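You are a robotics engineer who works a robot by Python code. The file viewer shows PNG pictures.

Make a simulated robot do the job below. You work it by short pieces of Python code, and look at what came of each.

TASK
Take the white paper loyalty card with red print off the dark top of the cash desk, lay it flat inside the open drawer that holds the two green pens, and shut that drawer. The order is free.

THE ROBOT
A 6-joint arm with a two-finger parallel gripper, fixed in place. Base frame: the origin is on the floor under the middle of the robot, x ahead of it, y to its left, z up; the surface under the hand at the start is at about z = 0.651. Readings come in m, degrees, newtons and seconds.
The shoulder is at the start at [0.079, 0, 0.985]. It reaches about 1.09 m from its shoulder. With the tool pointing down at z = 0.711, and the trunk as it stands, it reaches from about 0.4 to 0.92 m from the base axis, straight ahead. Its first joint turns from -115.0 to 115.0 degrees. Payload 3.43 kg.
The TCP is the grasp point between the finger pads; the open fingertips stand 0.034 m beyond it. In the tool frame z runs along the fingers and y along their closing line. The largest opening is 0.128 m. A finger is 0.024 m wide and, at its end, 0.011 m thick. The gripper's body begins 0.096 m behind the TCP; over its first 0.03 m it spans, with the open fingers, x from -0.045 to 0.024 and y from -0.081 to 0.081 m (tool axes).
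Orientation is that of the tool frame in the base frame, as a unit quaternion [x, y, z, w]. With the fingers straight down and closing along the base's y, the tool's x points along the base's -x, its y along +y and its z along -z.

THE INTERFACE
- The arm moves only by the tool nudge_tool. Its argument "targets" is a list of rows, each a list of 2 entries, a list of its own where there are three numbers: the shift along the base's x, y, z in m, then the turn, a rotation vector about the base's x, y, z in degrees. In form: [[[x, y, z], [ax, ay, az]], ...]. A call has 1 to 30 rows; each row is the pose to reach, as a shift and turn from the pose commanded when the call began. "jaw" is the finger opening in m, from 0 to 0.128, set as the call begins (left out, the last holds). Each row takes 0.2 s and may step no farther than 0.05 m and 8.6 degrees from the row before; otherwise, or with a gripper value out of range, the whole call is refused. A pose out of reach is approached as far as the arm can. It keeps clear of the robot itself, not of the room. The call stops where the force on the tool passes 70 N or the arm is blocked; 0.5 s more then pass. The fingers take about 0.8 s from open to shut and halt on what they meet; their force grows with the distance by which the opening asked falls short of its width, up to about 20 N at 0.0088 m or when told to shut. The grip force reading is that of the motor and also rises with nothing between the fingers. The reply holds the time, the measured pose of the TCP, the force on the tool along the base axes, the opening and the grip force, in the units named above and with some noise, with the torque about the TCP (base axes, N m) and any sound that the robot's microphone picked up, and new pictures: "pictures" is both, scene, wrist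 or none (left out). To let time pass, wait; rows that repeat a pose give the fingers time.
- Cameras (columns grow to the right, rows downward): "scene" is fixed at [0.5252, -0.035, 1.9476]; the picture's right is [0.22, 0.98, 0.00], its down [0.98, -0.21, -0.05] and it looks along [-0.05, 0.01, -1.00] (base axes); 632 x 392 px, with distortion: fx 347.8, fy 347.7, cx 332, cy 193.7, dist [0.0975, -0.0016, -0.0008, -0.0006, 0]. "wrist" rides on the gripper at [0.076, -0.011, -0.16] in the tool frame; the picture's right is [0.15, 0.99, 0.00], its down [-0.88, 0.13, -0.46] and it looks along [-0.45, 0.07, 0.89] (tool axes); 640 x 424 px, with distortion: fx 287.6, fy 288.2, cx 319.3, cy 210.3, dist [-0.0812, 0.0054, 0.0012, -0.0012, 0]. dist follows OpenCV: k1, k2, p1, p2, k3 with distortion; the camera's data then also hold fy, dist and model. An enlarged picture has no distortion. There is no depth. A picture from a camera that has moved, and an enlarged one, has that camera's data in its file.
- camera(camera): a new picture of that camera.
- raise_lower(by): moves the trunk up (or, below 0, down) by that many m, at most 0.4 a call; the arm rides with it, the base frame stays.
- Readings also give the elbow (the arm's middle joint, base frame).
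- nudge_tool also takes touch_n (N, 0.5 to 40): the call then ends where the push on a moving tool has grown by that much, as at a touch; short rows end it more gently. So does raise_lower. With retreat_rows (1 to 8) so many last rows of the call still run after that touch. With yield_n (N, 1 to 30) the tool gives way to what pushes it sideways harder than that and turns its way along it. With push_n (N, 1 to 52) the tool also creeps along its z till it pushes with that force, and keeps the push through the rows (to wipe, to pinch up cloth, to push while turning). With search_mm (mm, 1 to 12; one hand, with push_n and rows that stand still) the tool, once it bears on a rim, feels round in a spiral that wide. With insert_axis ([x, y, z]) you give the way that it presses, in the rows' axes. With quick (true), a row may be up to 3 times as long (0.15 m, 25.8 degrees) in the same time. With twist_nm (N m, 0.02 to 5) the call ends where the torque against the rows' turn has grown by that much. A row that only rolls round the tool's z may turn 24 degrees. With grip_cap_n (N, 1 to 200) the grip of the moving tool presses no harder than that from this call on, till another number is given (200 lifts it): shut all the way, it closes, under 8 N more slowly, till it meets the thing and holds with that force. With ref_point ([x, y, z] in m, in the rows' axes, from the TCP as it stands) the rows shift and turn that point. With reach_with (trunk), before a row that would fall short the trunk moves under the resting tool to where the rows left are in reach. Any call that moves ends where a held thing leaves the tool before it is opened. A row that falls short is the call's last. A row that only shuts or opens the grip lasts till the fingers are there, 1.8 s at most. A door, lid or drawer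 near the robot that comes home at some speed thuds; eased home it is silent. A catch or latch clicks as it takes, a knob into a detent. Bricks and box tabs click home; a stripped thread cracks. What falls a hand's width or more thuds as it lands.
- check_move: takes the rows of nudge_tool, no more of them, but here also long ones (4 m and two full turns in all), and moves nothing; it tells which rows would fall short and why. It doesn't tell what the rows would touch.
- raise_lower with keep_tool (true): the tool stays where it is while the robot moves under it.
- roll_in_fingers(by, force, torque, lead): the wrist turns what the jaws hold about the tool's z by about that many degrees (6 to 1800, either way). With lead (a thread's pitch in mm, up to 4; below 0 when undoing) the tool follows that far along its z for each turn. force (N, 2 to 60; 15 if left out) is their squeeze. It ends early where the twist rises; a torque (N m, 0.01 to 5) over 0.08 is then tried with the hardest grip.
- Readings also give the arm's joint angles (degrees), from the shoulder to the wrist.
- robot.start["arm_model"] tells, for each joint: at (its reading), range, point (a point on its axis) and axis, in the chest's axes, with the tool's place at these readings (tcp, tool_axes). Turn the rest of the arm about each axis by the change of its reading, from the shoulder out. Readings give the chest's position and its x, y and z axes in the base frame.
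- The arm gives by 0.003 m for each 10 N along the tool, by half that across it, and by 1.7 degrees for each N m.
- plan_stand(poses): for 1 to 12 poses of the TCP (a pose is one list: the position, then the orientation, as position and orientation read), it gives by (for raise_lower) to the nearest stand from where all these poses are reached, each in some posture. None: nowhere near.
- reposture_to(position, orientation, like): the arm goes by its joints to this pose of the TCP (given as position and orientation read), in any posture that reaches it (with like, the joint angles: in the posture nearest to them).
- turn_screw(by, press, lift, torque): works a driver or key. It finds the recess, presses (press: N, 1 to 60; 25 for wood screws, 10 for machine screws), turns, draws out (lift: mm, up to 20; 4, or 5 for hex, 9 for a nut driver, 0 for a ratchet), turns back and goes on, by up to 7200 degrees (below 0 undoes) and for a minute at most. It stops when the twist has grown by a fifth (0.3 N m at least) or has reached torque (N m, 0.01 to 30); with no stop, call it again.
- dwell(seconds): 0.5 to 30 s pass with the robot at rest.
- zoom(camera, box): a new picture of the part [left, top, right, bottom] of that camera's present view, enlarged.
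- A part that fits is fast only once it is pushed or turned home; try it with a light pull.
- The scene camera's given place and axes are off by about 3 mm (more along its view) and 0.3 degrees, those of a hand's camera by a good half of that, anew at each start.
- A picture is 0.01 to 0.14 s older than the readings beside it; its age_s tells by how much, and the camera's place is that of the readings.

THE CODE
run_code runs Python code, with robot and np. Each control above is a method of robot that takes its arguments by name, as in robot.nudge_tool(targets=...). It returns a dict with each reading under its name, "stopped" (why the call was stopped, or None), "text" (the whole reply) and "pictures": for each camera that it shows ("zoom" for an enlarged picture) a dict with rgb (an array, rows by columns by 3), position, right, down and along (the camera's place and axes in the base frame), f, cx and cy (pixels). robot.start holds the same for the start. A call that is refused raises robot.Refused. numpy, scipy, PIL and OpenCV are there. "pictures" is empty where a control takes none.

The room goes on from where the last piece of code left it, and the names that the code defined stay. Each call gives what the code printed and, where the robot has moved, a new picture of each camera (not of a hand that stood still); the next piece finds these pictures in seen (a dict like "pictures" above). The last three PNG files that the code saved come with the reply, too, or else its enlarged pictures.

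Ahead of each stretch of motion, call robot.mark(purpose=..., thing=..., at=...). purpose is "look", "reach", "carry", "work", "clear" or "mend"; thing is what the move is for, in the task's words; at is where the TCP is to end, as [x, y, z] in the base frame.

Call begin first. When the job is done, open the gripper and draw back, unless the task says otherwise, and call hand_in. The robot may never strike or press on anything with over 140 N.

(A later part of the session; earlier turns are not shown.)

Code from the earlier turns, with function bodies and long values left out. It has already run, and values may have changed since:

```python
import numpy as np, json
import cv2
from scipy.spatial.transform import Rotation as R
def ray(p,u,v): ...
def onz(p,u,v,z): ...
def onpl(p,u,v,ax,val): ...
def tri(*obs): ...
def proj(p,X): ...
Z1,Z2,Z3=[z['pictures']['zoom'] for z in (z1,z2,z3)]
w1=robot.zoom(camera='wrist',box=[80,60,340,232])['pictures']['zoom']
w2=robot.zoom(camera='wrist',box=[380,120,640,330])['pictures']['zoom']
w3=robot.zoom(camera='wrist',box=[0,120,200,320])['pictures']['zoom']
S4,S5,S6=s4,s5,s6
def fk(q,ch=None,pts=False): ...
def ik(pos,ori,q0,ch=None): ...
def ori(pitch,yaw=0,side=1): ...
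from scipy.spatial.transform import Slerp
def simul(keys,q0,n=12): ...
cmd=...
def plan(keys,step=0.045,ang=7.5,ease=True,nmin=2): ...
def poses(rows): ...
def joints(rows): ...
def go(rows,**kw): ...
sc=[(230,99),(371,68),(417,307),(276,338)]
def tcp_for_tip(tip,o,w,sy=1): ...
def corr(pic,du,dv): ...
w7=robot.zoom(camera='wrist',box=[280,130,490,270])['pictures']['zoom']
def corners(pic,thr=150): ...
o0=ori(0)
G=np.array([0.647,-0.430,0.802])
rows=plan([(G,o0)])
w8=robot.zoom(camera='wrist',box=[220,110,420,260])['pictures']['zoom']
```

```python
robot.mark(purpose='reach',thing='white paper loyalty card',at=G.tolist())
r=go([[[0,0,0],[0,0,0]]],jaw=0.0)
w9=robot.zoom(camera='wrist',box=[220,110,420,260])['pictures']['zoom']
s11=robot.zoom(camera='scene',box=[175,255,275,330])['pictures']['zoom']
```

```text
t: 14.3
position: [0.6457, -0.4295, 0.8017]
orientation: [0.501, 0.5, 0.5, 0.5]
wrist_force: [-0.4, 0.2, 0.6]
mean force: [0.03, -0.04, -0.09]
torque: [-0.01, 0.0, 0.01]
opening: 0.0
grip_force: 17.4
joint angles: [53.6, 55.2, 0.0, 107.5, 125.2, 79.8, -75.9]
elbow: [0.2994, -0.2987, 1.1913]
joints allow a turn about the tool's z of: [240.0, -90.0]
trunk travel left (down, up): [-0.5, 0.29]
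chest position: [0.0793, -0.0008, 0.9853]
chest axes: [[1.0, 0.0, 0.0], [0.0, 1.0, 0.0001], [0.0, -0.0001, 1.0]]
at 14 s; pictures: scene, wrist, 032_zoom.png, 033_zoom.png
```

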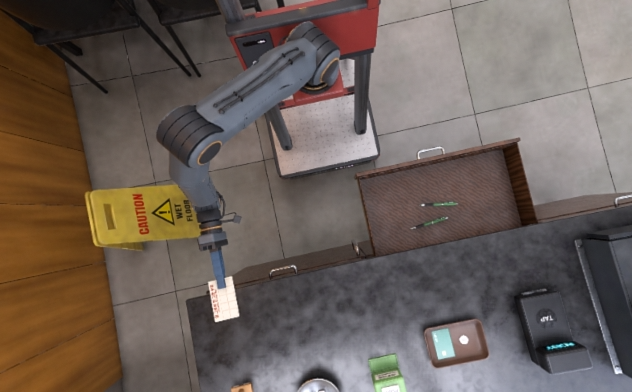

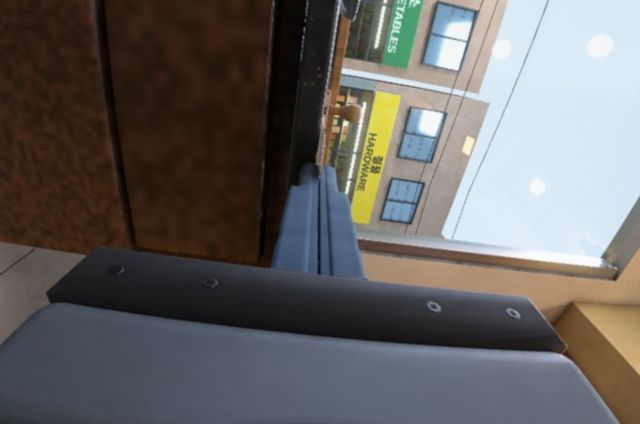

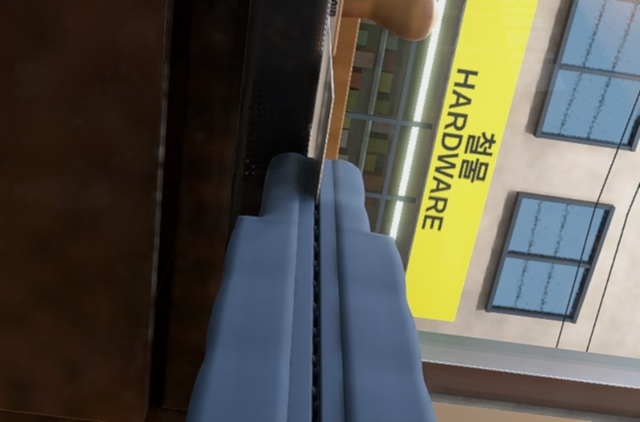

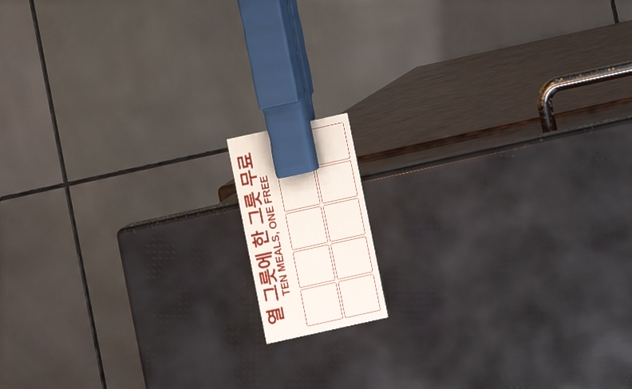

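```python
def shifted(p,dx=-0.0100,dy=0.002,h=1.147):
    q=dict(p);Rm=R.from_rotvec([dy/h,-dx/h,0]).as_matrix()
    for k in('right','down','along'): q[k]=Rm@np.array(p[k])
    return q
print([onz(shifted(S4),u,v,0.8003) for u,v in sc])
Zc=shifted(Z2)
for nm,a,wp,b in [('outer L',(97,129),w1,(59,101)),('inner L',(98,139),w1,(62,120)),('outer R',(484,46),w2,(191,72)),('inner R',(486,54),w2,(188,85)),('p1t',(249,207),w1,(421,311)),('p1e',(344,203),w1,(571,355)),('p2t',(229,265),w1,(365,380)),('p2e',(318,238),w1,(514,387)),('hL',(248,78),w1,(453,101)),('hR',(304,67),w1,(569,117))]:
    print(nm,tri((Zc,*a),(wp,*b)))
print('floor R corners',onz(Zc,445,74,0.651),onz(Zc,491,256,0.651),'wrist',onz(w2,130,82,0.651),onz(w2,63,305,0.651))
print('floor L corner wrist',onz(w1,178,144,0.651),onz(Zc,108,146,0.651))
for z in (0.73,0.75,0.77): print(z,'R wall top',onz(Zc,478,60,z),onz(Zc,523,248,z),onz(w2,172,88,z),'L wall top',onz(Zc,105,145,z),onz(Zc,142,330,z),onz(w1,88,130,z))
for z in (0.70,0.71,0.72):print('closed handle',onz(shifted(Z1),452,47,z),onz(shifted(Z1),546,29,z),onz(w3,33,184,z),'open handle',onz(Zc,276,70,z))
```

```text
[array([ 0.6946, -0.4676,  0.8003]), array([ 0.6948, -0.3914,  0.8003]), array([ 0.8216, -0.3924,  0.8003]), array([ 0.8213, -0.4681,  0.8003])]
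outer L (array([0.4039, 0.0759, 0.7647]), [0.0001, 0.0001])
inner L (array([0.4167, 0.0741, 0.7624]), [0.0012, 0.0012])
outer R (array([0.4053, 0.6323, 0.7565]), [0.0048, 0.0048])
inner R (array([0.4171, 0.6336, 0.7556]), [0.0041, 0.0041])
p1t (array([0.557 , 0.282 , 0.6642]), [0.0019, 0.0019])
p1e (array([0.5811, 0.4212, 0.6646]), [0.0039, 0.0039])
p2t (array([0.6351, 0.2324, 0.6636]), [0.0023, 0.0023])
p2e (array([0.6243, 0.3721, 0.6606]), [0.0036, 0.0036])
hL (array([0.3731, 0.3105, 0.7209]), [0.001, 0.001])
hR (array([0.3732, 0.3918, 0.723 ]), [0.0034, 0.0034])
floor R corners [0.4245 0.6281 0.651 ] [0.7103 0.6284 0.651 ] wrist [0.445  0.6182 0.651 ] [0.7675 0.6239 0.651 ]
floor L corner wrist [0.4448 0.0797 0.651 ] [0.4215 0.0973 0.651 ]
0.73 R wall top [0.4211 0.6393 0.73  ] [0.6978 0.6353 0.73  ] [0.4267 0.6282 0.73  ] L wall top [0.4255 0.0854 0.73  ] [0.6939 0.0787 0.73  ] [0.4267 0.0658 0.73  ]
0.75 R wall top [0.4228 0.6282 0.75  ] [0.695  0.6243 0.75  ] [0.4222 0.6184 0.75  ] L wall top [0.4271 0.0834 0.75  ] [0.6911 0.0768 0.75  ] [0.4221 0.0799 0.75  ]
0.77 R wall top [0.4245 0.6171 0.77  ] [0.6921 0.6133 0.77  ] [0.4177 0.6086 0.77  ] L wall top [0.4287 0.0814 0.77  ] [0.6883 0.075  0.77  ] [0.4176 0.094  0.77  ]
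closed handle [ 0.6713 -0.2875  0.7   ] [ 0.6738 -0.2023  0.7   ] [ 0.6737 -0.2894  0.7   ] open handle [0.3687 0.3601 0.7   ]
closed handle [ 0.6702 -0.2855  0.71  ] [ 0.6726 -0.201   0.71  ] [ 0.6666 -0.2756  0.71  ] open handle [0.3699 0.357  0.71  ]
closed handle [ 0.669  -0.2835  0.72  ] [ 0.6715 -0.1996  0.72  ] [ 0.6595 -0.2619  0.72  ] open handle [0.3712 0.3538 0.72  ]
at 14 s; pictures: none, as the robot has not moved
```

```python
oP=ori(45,90)
over=np.array([0.54,0.503,0.775])
rows=plan([([0.640,-0.415,0.85],ori(0,2)),([0.62,0.02,0.92],ori(17,47)),([0.55,0.44,0.87],ori(41,86)),(over,oP)])
joints(rows)
lo=[]
for p,o in poses(rows):
    pts=[p+o@np.array(v) for v in ([0.037,0,0.125],[-0.037,0,0.125],[0.024,-0.081,-0.096],[-0.045,-0.081,-0.096])]
    lo.append(np.r_[p,pts[1],pts[3]])
print(np.array(lo).round(3))
print(robot.check_move(targets=rows)['text'])
```

```text
25 rows; end [-35.  40.   0. 107.  86.  35. -40.] min [-35.  19.   0. 107.  82.  35. -75.] max [ 54.  53.   0. 134. 124.  79. -35.] step [6. 5. 0. 4. 4. 3. 5.]
[[ 0.645 -0.426  0.819  0.77  -0.462  0.819  0.549 -0.472  0.738]
 [ 0.64  -0.413  0.852  0.766 -0.445  0.852  0.545 -0.462  0.771]
 [ 0.635 -0.373  0.872  0.764 -0.395  0.87   0.544 -0.43   0.792]
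 [ 0.633 -0.33   0.885  0.763 -0.342  0.88   0.545 -0.395  0.808]
 [ 0.631 -0.287  0.894  0.761 -0.287  0.886  0.547 -0.359  0.821]
 [ 0.63  -0.242  0.902  0.759 -0.233  0.89   0.55  -0.322  0.831]
 [ 0.629 -0.198  0.907  0.757 -0.178  0.892  0.553 -0.285  0.841]
 [ 0.628 -0.153  0.912  0.753 -0.124  0.892  0.557 -0.247  0.849]
 [ 0.626 -0.108  0.915  0.748 -0.07   0.891  0.561 -0.209  0.856]
 [ 0.625 -0.064  0.918  0.743 -0.016  0.889  0.566 -0.17   0.862]
 [ 0.622 -0.019  0.92   0.736  0.037  0.887  0.57  -0.13   0.867]
 [ 0.62   0.026  0.92   0.727  0.089  0.883  0.575 -0.09   0.871]
 [ 0.615  0.071  0.919  0.717  0.141  0.878  0.578 -0.049  0.874]
 [ 0.609  0.115  0.918  0.705  0.191  0.872  0.58  -0.009  0.878]
 [ 0.602  0.16   0.915  0.691  0.241  0.865  0.582  0.032  0.88 ]
 [ 0.595  0.204  0.912  0.676  0.289  0.857  0.584  0.074  0.882]
 [ 0.587  0.248  0.908  0.661  0.336  0.847  0.585  0.116  0.884]
 [ 0.578  0.291  0.902  0.645  0.382  0.837  0.586  0.159  0.884]
 [ 0.57   0.335  0.896  0.629  0.427  0.825  0.586  0.203  0.883]
 [ 0.561  0.378  0.887  0.613  0.471  0.812  0.586  0.247  0.881]
 [ 0.553  0.421  0.876  0.599  0.513  0.796  0.586  0.292  0.876]
 [ 0.547  0.459  0.855  0.588  0.55   0.771  0.586  0.332  0.86 ]
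 [ 0.543  0.483  0.818  0.582  0.573  0.731  0.586  0.357  0.825]
 [ 0.541  0.496  0.789  0.579  0.585  0.702  0.585  0.371  0.799]
 [ 0.54   0.503  0.775  0.577  0.591  0.687  0.585  0.378  0.786]]
every row is in reach
at 14 s; pictures: scene, wrist
```

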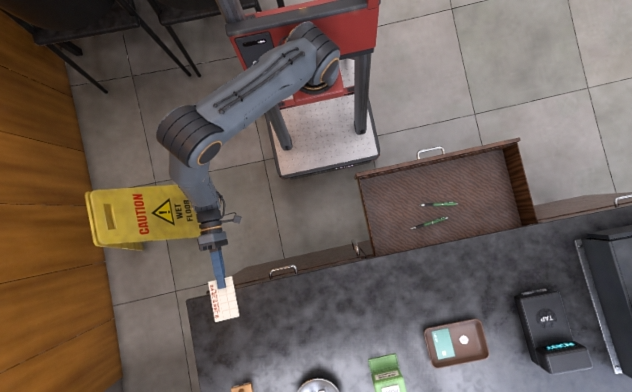

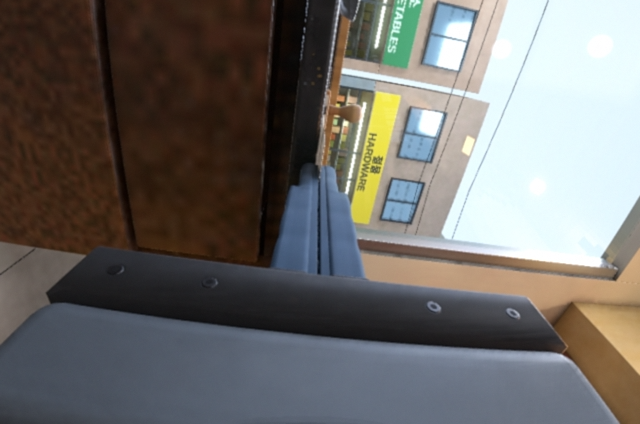

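```python
robot.mark(purpose='carry',thing='white paper loyalty card',at=[0.54,0.503,0.743])
r=go(rows)
```

```text
t: 19.7
position: [0.5389, 0.5051, 0.7744]
orientation: [0.001, 0.923, 0.384, -0.001]
wrist_force: [-0.1, -0.5, -0.5]
torque: [-0.01, -0.02, 0.02]
opening: 0.0
grip_force: 17.3
joint angles: [-35.4, 40.0, 0.0, 107.0, 86.0, 35.6, -39.8]
elbow: [0.3232, 0.1769, 1.2831]
joints allow a turn about the tool's z of: [210.0, -130.0]
trunk travel left (down, up): [-0.5, 0.29]
chest position: [0.0792, -0.0006, 0.9854]
chest axes: [[1.0, 0.0, 0.0], [0.0, 1.0, -0.0001], [0.0, 0.0001, 1.0]]
at 20 s; pictures: scene, wrist
```

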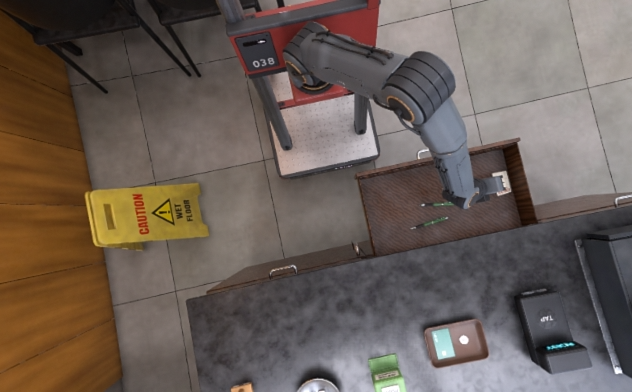

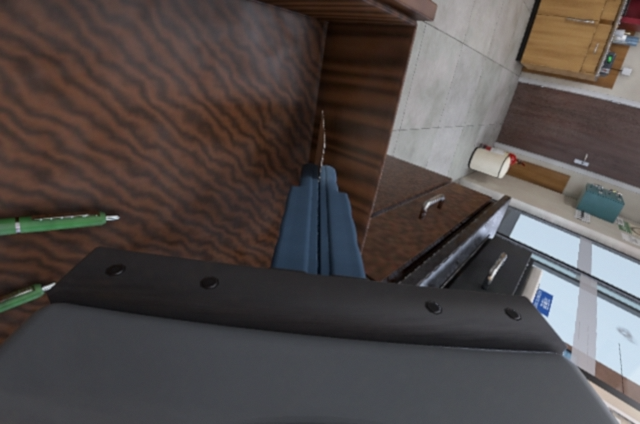

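```python
W3=seen['wrist']
wa=robot.zoom(camera='wrist',box=[0,180,190,320])['pictures']['zoom']
wb=robot.zoom(camera='wrist',box=[230,0,470,190])['pictures']['zoom']
s12=robot.zoom(camera='scene',box=[405,130,555,250])['pictures']['zoom']
```

```text
at 20 s; pictures: 039_zoom.png, 040_zoom.png, 041_zoom.png
```

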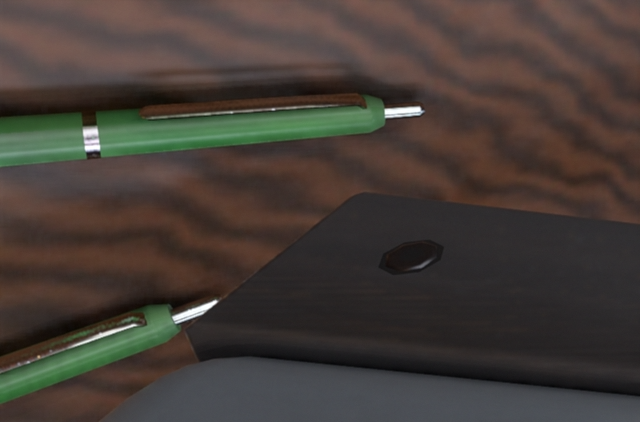

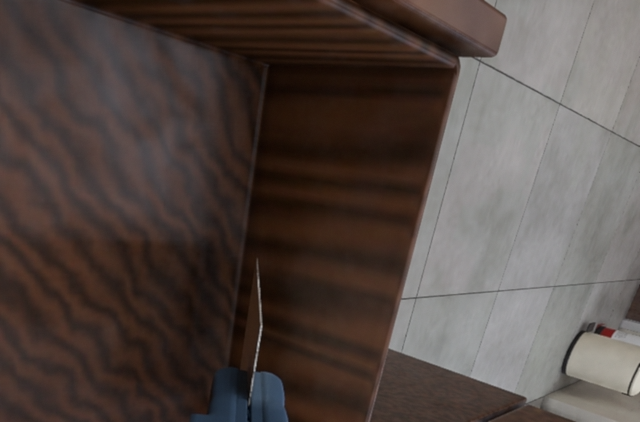

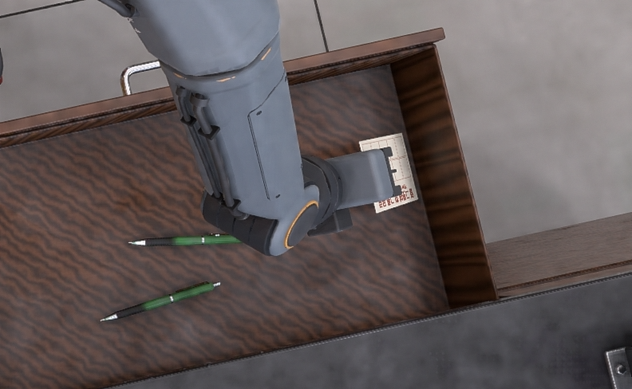

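```python
print('p1 end',tri((wa,425,110),(w1,571,355)),tri((wa,425,110),(Zc,344,203)))
print('p1 ring',tri((wa,91,135),(w1,510,338)),tri((wa,91,135),(Zc,306,205)))
print('floor corner',tri((wb,267,65),(shifted(s12),389,65)),tri((wb,267,65),(w2,130,82)))
print('wall top corner',tri((wb,456,68),(shifted(s12),433,47)),tri((wb,456,68),(w2,172,86)))
print('front corner',tri((wb,506,16),(shifted(s12),443,28)),tri((wb,506,16),(w2,191,72)))
for z in (0.645,0.651,0.657): print(z,onz(wb,267,65,z),onz(wb,230,350,z),onz(wb,130,22,z))
p=np.array(r['position']);o=R.from_quat(r['orientation']).as_matrix()
for v in ([0.037,0,0.125],[-0.037,0,0.125],[0.037,0,0.001]):
    X=p+o@np.array(v);print(X,proj(wb,X),proj(shifted(s12),X))
```

```text
p1 end (array([0.5788, 0.4182, 0.6633]), [0.0002, 0.0002]) (array([0.5821, 0.4222, 0.6606]), [0.0038, 0.0038])
p1 ring (array([0.5851, 0.3588, 0.6305]), [0.0005, 0.0005]) (array([0.5713, 0.3648, 0.6643]), [0.004, 0.004])
floor corner (array([0.4202, 0.6371, 0.6317]), [0.0021, 0.0021]) (array([0.4322, 0.6034, 0.6724]), [0.0092, 0.0092])
wall top corner (array([0.4201, 0.6339, 0.7379]), [0.0017, 0.0017]) (array([0.4211, 0.6196, 0.7459]), [0.0002, 0.0002])
front corner (array([0.4025, 0.6432, 0.7483]), [0.0027, 0.0027]) (array([0.404 , 0.6269, 0.7562]), [0.0003, 0.0003])
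0.645 [0.4207 0.623  0.645 ] [0.5604 0.6239 0.645 ] [0.4218 0.5453 0.645 ]
0.651 [0.4218 0.6169 0.651 ] [0.5579 0.6178 0.651 ] [0.4229 0.5412 0.651 ]
0.657 [0.4229 0.6108 0.657 ] [0.5555 0.6117 0.657 ] [0.424 0.537 0.657]
[0.5018 0.5938 0.6864] [260.7183 260.1055] [391.6675 133.1954]
[0.5758 0.5937 0.6862] [238.3993 408.1082] [407.709  197.7874]
[0.5019 0.5058 0.7738] [268.442  325.8575] [349.8695 140.9417]
at 20 s; pictures: none, as the robot has not moved
```

```python
T0=np.array([0.54,0.499,0.7435])
robot.mark(purpose='carry',thing='white paper loyalty card',at=T0.tolist())
r=go(plan([(T0,oP)],step=0.012))
r=go([[[0,0,0],[0,0,0]]],jaw=0.04)
wc_=robot.zoom(camera='wrist',box=[200,60,440,260])['pictures']['zoom']
```

```text
t: 20.7
position: [0.5392, 0.5019, 0.7428]
orientation: [-0.001, 0.923, 0.386, -0.001]
wrist_force: [-0.3, -0.5, 2.0]
torque: [0.12, 0.0, 0.08]
opening: 0.0
grip_force: 17.9
joint angles: [-35.0, 43.2, 0.0, 106.9, 90.2, 35.8, -45.4]
elbow: [0.3377, 0.1856, 1.2614]
joints allow a turn about the tool's z of: [210.0, -120.0]
trunk travel left (down, up): [-0.5, 0.29]
chest position: [0.0792, -0.0007, 0.9854]
chest axes: [[1.0, 0.0, 0.0], [0.0, 1.0, 0.0], [0.0, 0.0, 1.0]]
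t: 21.6
position: [0.5394, 0.5021, 0.7428]
orientation: [0.0, 0.924, 0.383, -0.002]
wrist_force: [0.1, 0.4, -0.4]
mean force: [-0.18, 0.13, 0.7]
torque: [0.01, -0.02, 0.0]
opening: 0.0399
grip_force: 0.0
joint angles: [-35.1, 43.1, 0.0, 106.7, 89.3, 35.5, -44.3]
elbow: [0.3382, 0.1799, 1.2645]
joints allow a turn about the tool's z of: [210.0, -120.0]
trunk travel left (down, up): [-0.5, 0.29]
chest position: [0.0793, -0.0006, 0.9853]
chest axes: [[1.0, 0.0, 0.0], [0.0, 1.0, -0.0001], [0.0, 0.0001, 1.0]]
at 22 s; pictures: scene, wrist, 044_zoom.png
```

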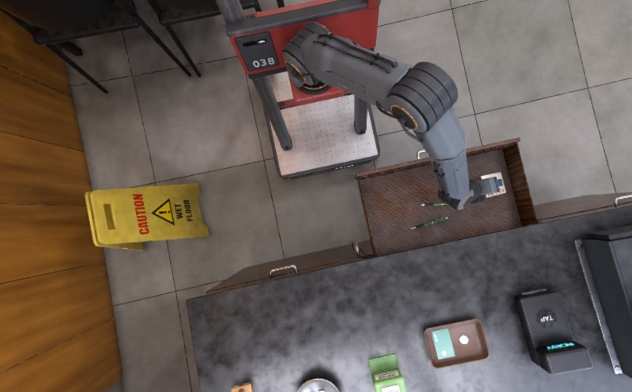

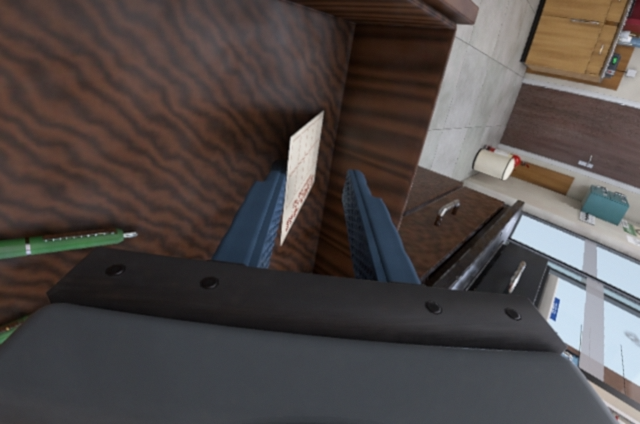

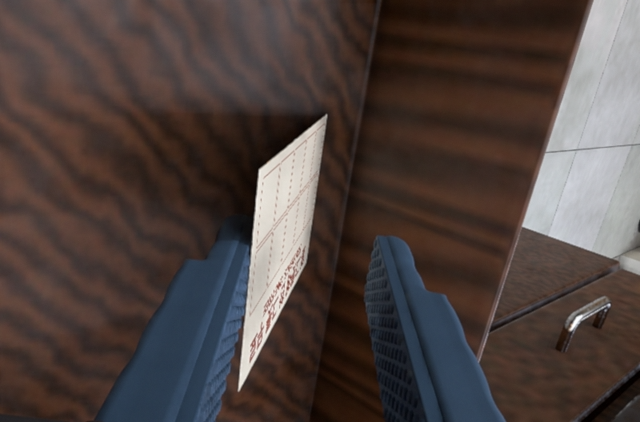

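```python
keys=[([0.54,0.490,0.724],oP),([0.54,0.480,0.7085],ori(47,90)),([0.54,0.445,0.709],ori(58,90))]
rows=plan(keys,step=0.010,ang=3.5);joints(rows)
print(np.array([(p+o@np.array([0,-0.031,0.034]))[1:] for p,o in poses(rows)]).round(3).T)
robot.mark(purpose='carry',thing='white paper loyalty card',at=[0.54,0.445,0.709])
r=go(rows)
wd=robot.zoom(camera='wrist',box=[200,40,460,260])['pictures']['zoom']
```

```text
10 rows; end [-34.  43.   0. 108.  70.  28. -29.] min [-35.  43.   0. 107.  70.  28. -50.] max [-34.  46.   0. 108.  93.  36. -29.] step [0. 1. 0. 0. 6. 2. 6.]
[[0.5   0.497 0.493 0.489 0.483 0.472 0.461 0.449 0.441 0.437]
 [0.694 0.687 0.679 0.671 0.663 0.663 0.663 0.663 0.663 0.664]]
t: 23.9
position: [0.5384, 0.4458, 0.7091]
orientation: [0.0, 0.961, 0.277, 0.002]
wrist_force: [-0.1, -0.8, 0.2]
torque: [0.0, -0.01, -0.02]
opening: 0.0399
grip_force: 0.0
joint angles: [-34.2, 42.5, 0.0, 108.2, 71.1, 27.7, -30.2]
elbow: [0.3363, 0.1767, 1.2665]
joints allow a turn about the tool's z of: [200.0, -140.0]
trunk travel left (down, up): [-0.5, 0.29]
chest position: [0.0793, -0.0006, 0.9854]
chest axes: [[1.0, 0.0, 0.0], [0.0, 1.0, -0.0001], [0.0, 0.0001, 1.0]]
at 24 s; pictures: scene, wrist, 047_zoom.png
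```

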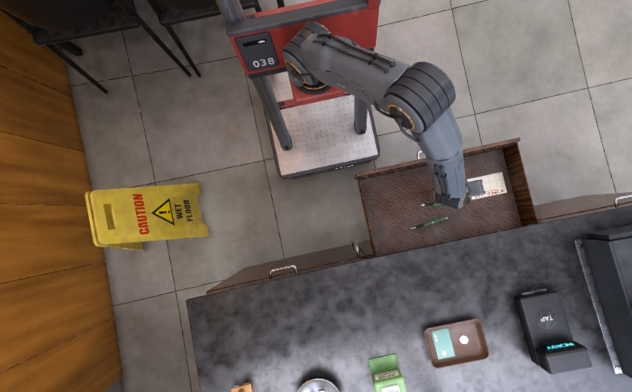

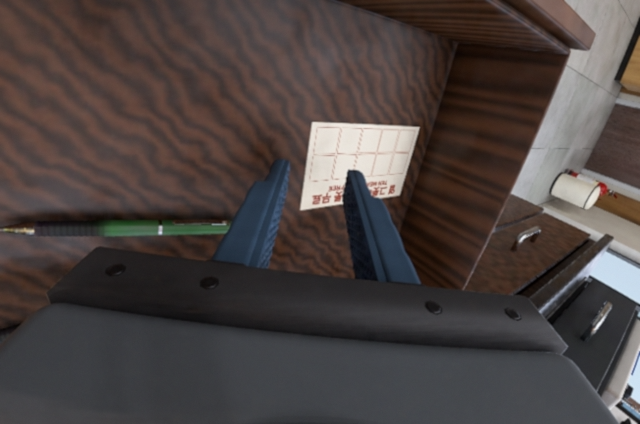

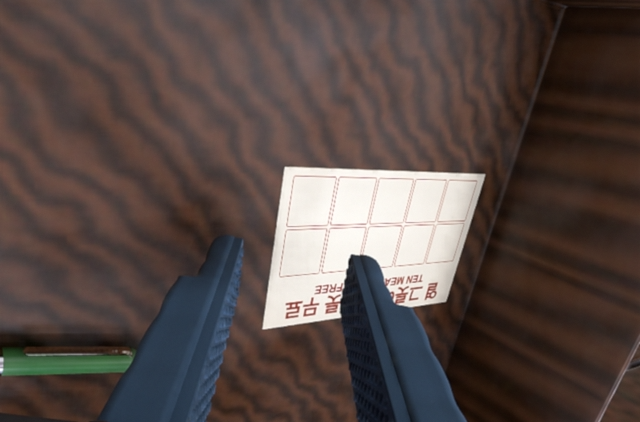

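```python
C=np.array([onz(wd,u,v,0.6555) for u,v in [(284,167),(485,174),(446,302),(262,329)]]);print(C,np.linalg.norm(C-np.roll(C,1,0),axis=1))
oD=R.from_euler('y',-25,degrees=True).as_matrix()@np.diag([-1,1,-1.]);print(oD[:,2])
sl=Slerp([0,1],R.from_matrix([cmd['o'],oD]))
PP=np.array([0.325,0.352,0.706])
rows=plan([([0.525,0.43,0.795],sl(0.15).as_matrix()),([0.42,0.385,0.84],sl(0.55).as_matrix()),([0.33,0.356,0.79],sl(0.92).as_matrix()),(PP,oD)],step=0.04)
joints(rows)
print(np.array([np.r_[p,p+o@np.array([-0.012,-0.021,0.034])] for p,o in poses(rows)]).round(3))
print(robot.check_move(targets=rows+[[(np.array(rows[-1][0])+[0.33,0,0]).tolist(),rows[-1][1]]])['text'])
```

```text
[[0.5026 0.4675 0.6555]
 [0.5024 0.5906 0.6555]
 [0.5764 0.5908 0.6555]
 [0.5758 0.4674 0.6555]] [0.0732 0.1231 0.0739 0.1234]
[ 0.4226  0.     -0.9063]
13 rows; end [-68.  29.   0. 137. -81.  23. 147.] min [-68.  12.   0. 108. -81.  18. -26.] max [-34.  41.   0. 138.  67.  28. 147.] step [ 6.  6.  0.  5. 22.  3. 25.]
[[0.54  0.444 0.724 0.552 0.444 0.684]
 [0.537 0.44  0.752 0.55  0.439 0.713]
 [0.528 0.433 0.787 0.542 0.43  0.748]
 [0.507 0.42  0.813 0.523 0.415 0.775]
 [0.476 0.407 0.828 0.494 0.399 0.791]
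 [0.443 0.394 0.837 0.463 0.383 0.802]
 [0.409 0.381 0.839 0.43  0.368 0.805]
 [0.376 0.371 0.829 0.398 0.355 0.797]
 [0.345 0.361 0.811 0.369 0.343 0.782]
 [0.329 0.355 0.781 0.353 0.335 0.754]
 [0.326 0.353 0.744 0.351 0.332 0.718]
 [0.325 0.352 0.719 0.35  0.331 0.693]
 [0.325 0.352 0.706 0.35  0.331 0.68 ]]
every row is in reach
at 24 s; pictures: scene, wrist
```

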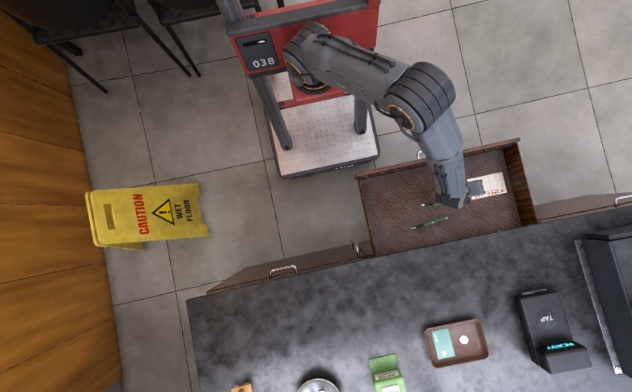

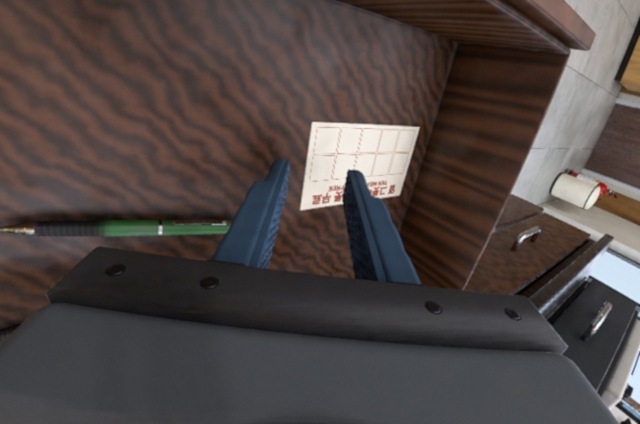

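```python
def oT(t): return R.from_euler('y',-t,degrees=True).as_matrix()@np.diag([-1,1,-1.])
for t in (0,8,12,15,25):
    print('tilt',t)
    sl=Slerp([0,1],R.from_matrix([cmd['o'],oT(t)]))
    rows=plan([([0.525,0.43,0.795],sl(0.15).as_matrix()),([0.42,0.385,0.84],sl(0.55).as_matrix()),([0.335,0.356,0.79],sl(0.92).as_matrix()),([0.33,0.352,0.71],oT(t))],step=0.04)
    joints(rows)
    q=cmd['q']
    for p,o in poses(rows): q,_=ik(p,o,q)
    simul([('push',[0.655,0.352,0.71],oT(t))],q);simul([('push->20',[0.655,0.352,0.71],oT(20))],q)
```

```text
tilt 0
12 rows; end [-55.  29.   0. 129.   0.  22.  55.] min [-55.  16.   0. 108.   0.  22. -25.] max [-34.  41.   0. 130.  66.  33.  55.] step [ 4.  5.  0.  4. 11.  4. 11.]
push [-31.  50.   0.  85.   0.  46.  31.] min [-52.  30.   0.  85.   0.  23.  31.] max [-31.  50.   0. 127.   0.  46.  52.] maxstep 5.0 0.0
push->20 [-36.  44.   0. 100. -31.  23.  63.] min [-53.  29.   0. 100. -31.  22.  56.] max [-36.  44.   0. 128.  -4.  23.  63.] maxstep 3.3 0.0
tilt 8
12 rows; end [-59.  28.   0. 132. -24.  17.  81.] min [-59.  14.   0. 108. -24.  17. -25.] max [-34.  41.   0. 133.  67.  29.  81.] step [ 5.  5.  0.  4. 11.  4. 14.]
push [-33.  47.   0.  91.  -8.  36.  39.] min [-55.  29.   0.  91. -22.  18.  39.] max [-33.  47.   0. 130.  -8.  36.  76.] maxstep 4.7 0.0
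push->20 [-36.  44.   0. 100. -31.  23.  63.] min [-56.  28.   0. 100. -31.  18.  63.] max [-36.  44.   0. 130. -25.  23.  80.] maxstep 3.6 0.0
tilt 12
12 rows; end [-61.  27.   0. 134. -39.  17.  98.] min [-61.  13.   0. 108. -39.  17. -25.] max [-34.  41.   0. 134.  67.  28.  98.] step [ 5.  6.  0.  5. 13.  3. 16.]
push [-34.  46.   0.  94. -13.  31.  45.] min [-57.  28.   0.  94. -37.  17.  45.] max [-34.  46.   0. 132. -13.  31.  93.] maxstep 5.6 0.0
push->20 [-36.  44.   0. 100. -31.  23.  63.] min [-58.  28.   0. 100. -40.  17.  63.] max [-36.  44.   0. 132. -31.  23.  96.] maxstep 3.8 0.0
tilt 15
12 rows; end [-62.  27.   0. 135. -51.  17. 111.] min [-62.  13.   0. 108. -51.  17. -26.] max [-34.  41.   0. 135.  67.  28. 111.] step [ 5.  6.  0.  5. 15.  3. 18.]
push [-35.  45.   0.  96. -18.  28.  50.] min [-59.  28.   0.  96. -49.  17.  50.] max [-35.  45.   0. 133. -18.  28. 106.] maxstep 5.9 0.0
push->20 [-36.  44.   0. 100. -31.  23.  63.] min [-59.  28.   0. 100. -51.  17.  63.] max [-36.  44.   0. 133. -31.  23. 108.] maxstep 4.3 0.0
tilt 25
12 rows; end [-68.  29.   0. 137. -80.  23. 145.] min [-68.  12.   0. 108. -80.  18. -26.] max [-34.  41.   0. 138.  67.  28. 145.] step [ 6.  6.  0.  5. 25.  4. 29.]
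push [-37.  43.   0. 103. -48.  20.  81.] min [-64.  29.   0. 103. -81.  19.  81.] max [-37.  43.   0. 135. -48.  23. 142.] maxstep 6.8 0.0
push->20 [-36.  44.   0. 100. -31.  23.  63.] min [-64.  29.   0. 100. -80.  18.  63.] max [-36.  44.   0. 135. -31.  23. 141.] maxstep 8.4 0.0
at 24 s; pictures: none, as the robot has not moved
```

```python
sl=Slerp([0,1],R.from_matrix([cmd['o'],oT(5)]))
PP=np.array([0.335,0.352,0.712])
rows=plan([([0.525,0.43,0.795],sl(0.15).as_matrix()),([0.42,0.385,0.84],sl(0.55).as_matrix()),([0.338,0.356,0.79],sl(0.92).as_matrix()),(PP,oT(5))],step=0.04)
joints(rows)
robot.mark(purpose='reach',thing='open drawer that holds the two green pens',at=PP.tolist())
r=go(rows,jaw=0.02)
we=robot.zoom(camera='wrist',box=[200,110,440,280])['pictures']['zoom']
s13=robot.zoom(camera='scene',box=[345,120,555,270])['pictures']['zoom']
```

```text
12 rows; end [-56.  28.   0. 131. -13.  19.  68.] min [-56.  15.   0. 108. -13.  19. -25.] max [-34.  41.   0. 131.  67.  29.  68.] step [ 4.  5.  0.  4. 10.  4. 12.]
t: 26.7
position: [0.3329, 0.3541, 0.7109]
orientation: [0.0, 0.999, 0.0, 0.044]
wrist_force: [-0.7, 0.3, 0.8]
torque: [-0.01, -0.04, -0.01]
opening: 0.0202
grip_force: 0.0
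joint angles: [-56.7, 27.8, 0.0, 130.8, -12.9, 19.1, 68.8]
elbow: [0.2034, 0.1935, 1.3388]
joints allow a turn about the tool's z of: [100.0, -240.0]
trunk travel left (down, up): [-0.5, 0.29]
chest position: [0.0792, -0.0006, 0.9853]
chest axes: [[1.0, 0.0, 0.0], [0.0, 1.0, -0.0001], [0.0, 0.0001, 1.0]]
at 27 s; pictures: scene, wrist, 052_zoom.png, 053_zoom.png
```

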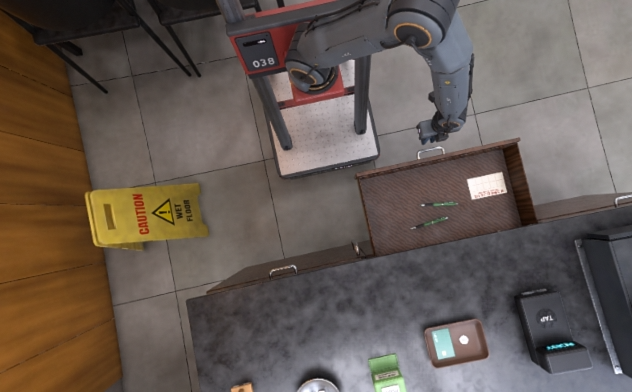

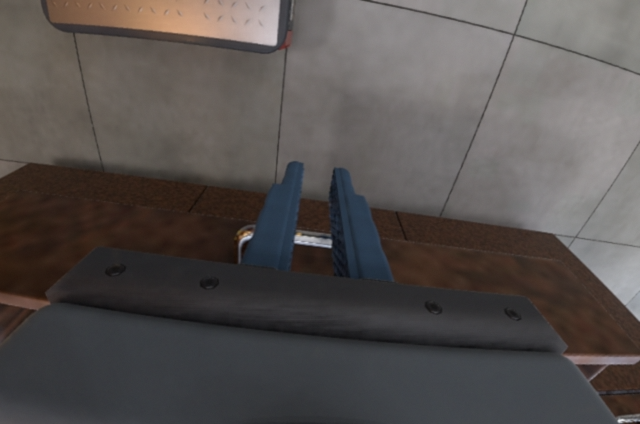

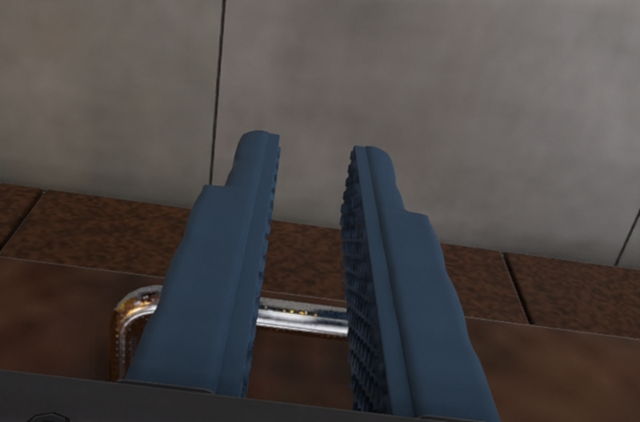

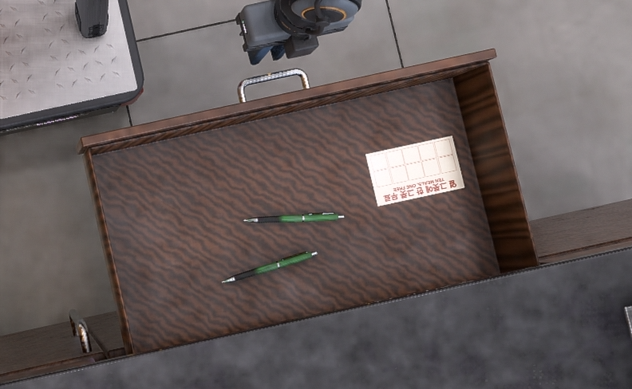

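```python
for x in (0.368,0.372,0.376): print(onpl(we,303,316,0,x),onpl(we,118,330,0,x))
print(tri((we,128,302),(w1,453,101)),tri((we,128,302),(Zc,248,78)))
for z in (0.70,0.71):
    print(z,onz(Zc,276,71,z),onz(shifted(Z1),498,34,z),onz(shifted(S6),523,226,z), onz(w1,512,104,z))
print('closed front top',onz(shifted(S4),203,69,0.757),onz(shifted(S5),150,282,0.757),'open',onz(Zc,97,129,0.757),onz(Zc,484,46,0.757))
```

```text
[0.368  0.3563 0.7012] [0.368  0.307  0.7173]
[0.372  0.3566 0.696 ] [0.372  0.3058 0.7126]
[0.376  0.357  0.6908] [0.376  0.3046 0.7079]
(array([0.3748, 0.3051, 0.6961]), [0.0005, 0.0005]) (array([0.3699, 0.3108, 0.7062]), [0.0048, 0.0048])
0.7 [0.3701 0.3598 0.7   ] [ 0.6689 -0.2451  0.7   ] [0.6749 0.9647 0.7   ] [0.3701 0.3481 0.7   ]
0.71 [0.3714 0.3566 0.71  ] [ 0.6678 -0.2434  0.71  ] [0.6737 0.9567 0.71  ] [0.3691 0.3491 0.71  ]
closed front top [ 0.6818 -0.4952  0.757 ] [ 0.6842 -0.0517  0.757 ] open [0.4032 0.0767 0.757 ] [0.4058 0.6375 0.757 ]
at 27 s; pictures: none, as the robot has not moved
```

```python
st=np.array([4,6,6,6,6,8,11,14,17,19,20,20,20,20,20,19,18,16,14,11,8,6,4.]);xs=np.cumsum(st)/1000;print(xs[-1])
rows=[[[float(x),0,float(-0.006*min(1,x/0.02))],[0,float(-15*x/xs[-1]),0]] for x in xs]
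joints(rows)
robot.mark(purpose='work',thing='open drawer that holds the two green pens',at=[0.651,0.352,0.706])
r=go(rows)
```

```text
0.293
23 rows; end [-37.  42.   0. 104. -35.  21.  69.] min [-56.  28.   0. 104. -35.  19.  69.] max [-37.  42.   0. 131. -13.  21.  71.] step [1. 1. 0. 2. 2. 0. 0.]
t: 31.5
position: [0.6264, 0.3534, 0.7042]
orientation: [-0.001, 0.985, -0.001, 0.174]
wrist_force: [-2.7, 0.8, -1.8]
torque: [-0.01, 0.06, 0.07]
opening: 0.0204
grip_force: 0.5
joint angles: [-37.3, 42.5, 0.0, 103.8, -35.3, 21.0, 68.9]
elbow: [0.329, 0.1917, 1.2679]
joints allow a turn about the tool's z of: [100.0, -240.0]
trunk travel left (down, up): [-0.5, 0.29]
chest position: [0.0793, -0.0006, 0.9853]
chest axes: [[1.0, 0.0001, -0.0001], [-0.0001, 1.0, -0.0001], [0.0001, 0.0001, 1.0]]
at 32 s; pictures: scene, wrist
```

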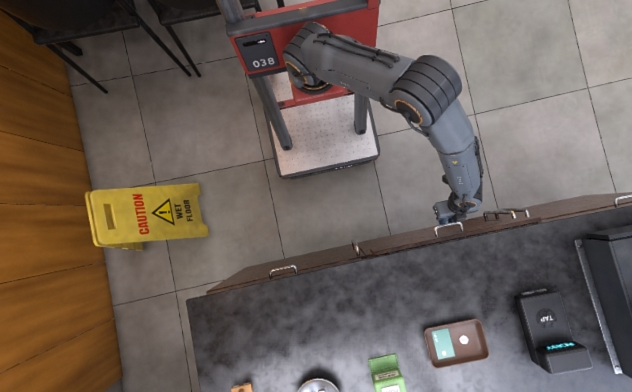

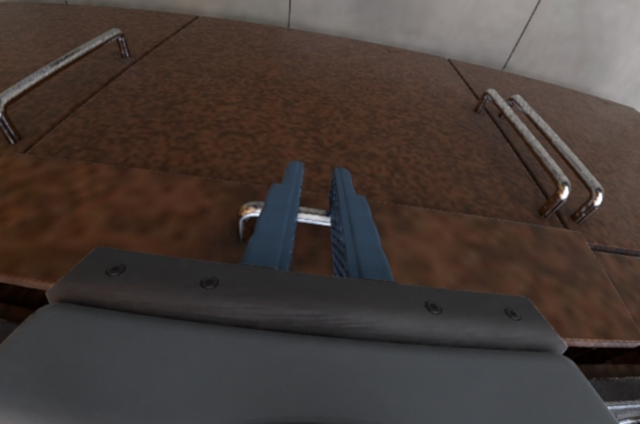

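```python
st=np.array([3,3,3,3,3,2.5,2]+[1.5]*13);xs=np.cumsum(st)/1000;print(xs[-1])
rows=[[[float(x),0,0],[0,0,0]] for x in xs]
r=go(rows,touch_n=8)
wf=robot.zoom(camera='wrist',box=[470,170,640,370])['pictures']['zoom']
s14=robot.zoom(camera='scene',box=[340,180,560,280])['pictures']['zoom']
```

```text
0.039
t: 35.0
position: [0.653, 0.3532, 0.7059]
orientation: [-0.002, 0.985, 0.0, 0.174]
wrist_force: [-2.7, 0.6, 0.1]
torque: [-0.02, 0.06, 0.03]
opening: 0.0199
grip_force: 0.2
joint angles: [-35.9, 44.2, 0.0, 99.9, -31.9, 22.3, 63.8]
elbow: [0.341, 0.1891, 1.2589]
joints allow a turn about the tool's z of: [110.0, -230.0]
trunk travel left (down, up): [-0.5, 0.29]
chest position: [0.0792, -0.0006, 0.9853]
chest axes: [[1.0, -0.0001, 0.0], [0.0001, 1.0, -0.0001], [0.0, 0.0001, 1.0]]
heard: thud
stopped in row 15: the force on the tool changed by as much as was asked; the commanded pose now lies on the row's line, as far along as the tool got
at 35 s; pictures: scene, wrist, 058_zoom.png, 059_zoom.png
```

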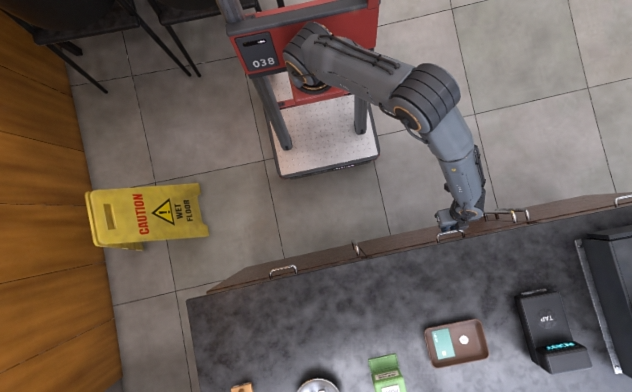

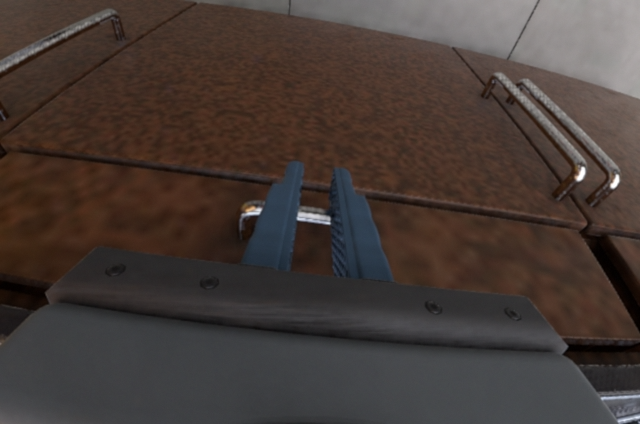

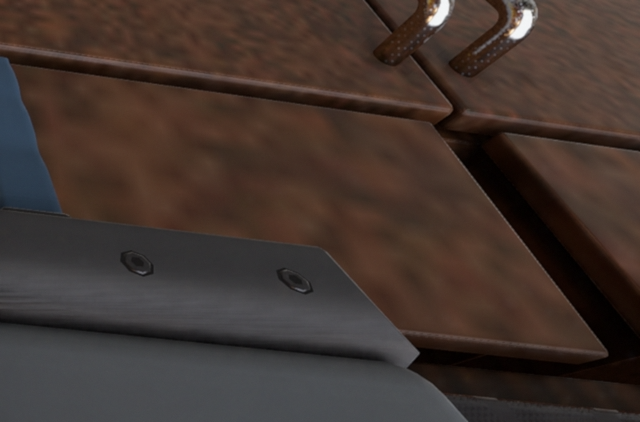

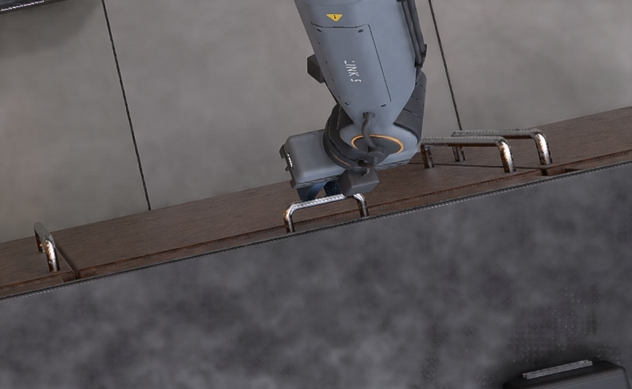

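```python
print('handle',onz(shifted(s14),322,200,0.70))
E=np.array([0.54,0.352,0.80])
robot.mark(purpose='clear',thing='drawer that holds the two green pens',at=E.tolist())
r=go(plan([([0.61,0.352,0.72],oT(20)),(E,oT(20))],step=0.035),jaw=0.128)
s15=robot.zoom(camera='scene',box=[340,180,560,280])['pictures']['zoom']
s16=robot.zoom(camera='scene',box=[170,170,632,392])['pictures']['zoom']
```

```text
handle [0.6727 0.356  0.7   ]
t: 36.7
position: [0.5412, 0.3528, 0.7988]
orientation: [0.002, 0.984, -0.001, 0.176]
wrist_force: [-0.4, -0.8, 0.1]
torque: [-0.01, 0.01, 0.0]
opening: 0.128
grip_force: 0.0
joint angles: [-43.2, 26.8, 0.0, 115.5, -32.2, 26.5, 71.0]
elbow: [0.2416, 0.158, 1.3392]
joints allow a turn about the tool's z of: [100.0, -240.0]
trunk travel left (down, up): [-0.5, 0.29]
chest position: [0.0793, -0.0006, 0.9853]
chest axes: [[1.0, 0.0, 0.0], [0.0, 1.0, -0.0001], [0.0, 0.0001, 1.0]]
at 37 s; pictures: scene, wrist, 062_zoom.png, 063_zoom.png
```

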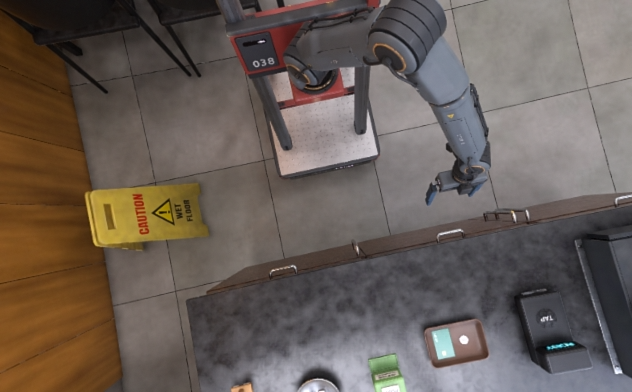

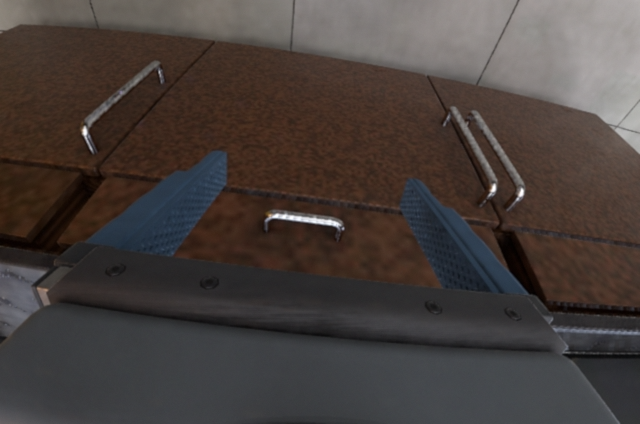

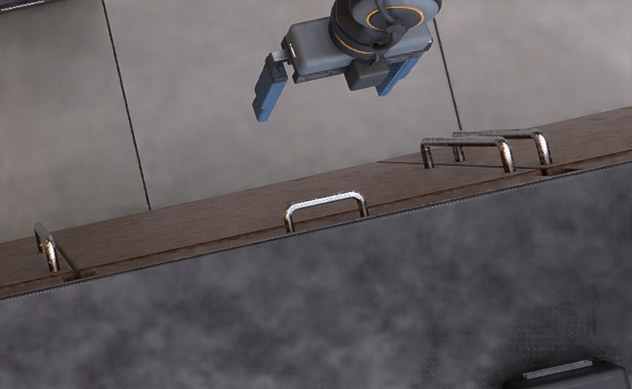

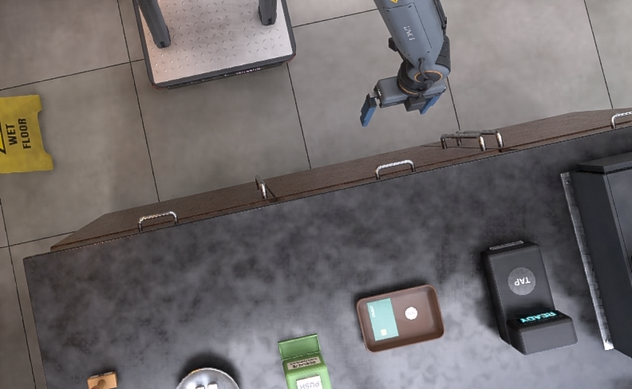

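Request:
hand_in()

```text
Handed in.
```

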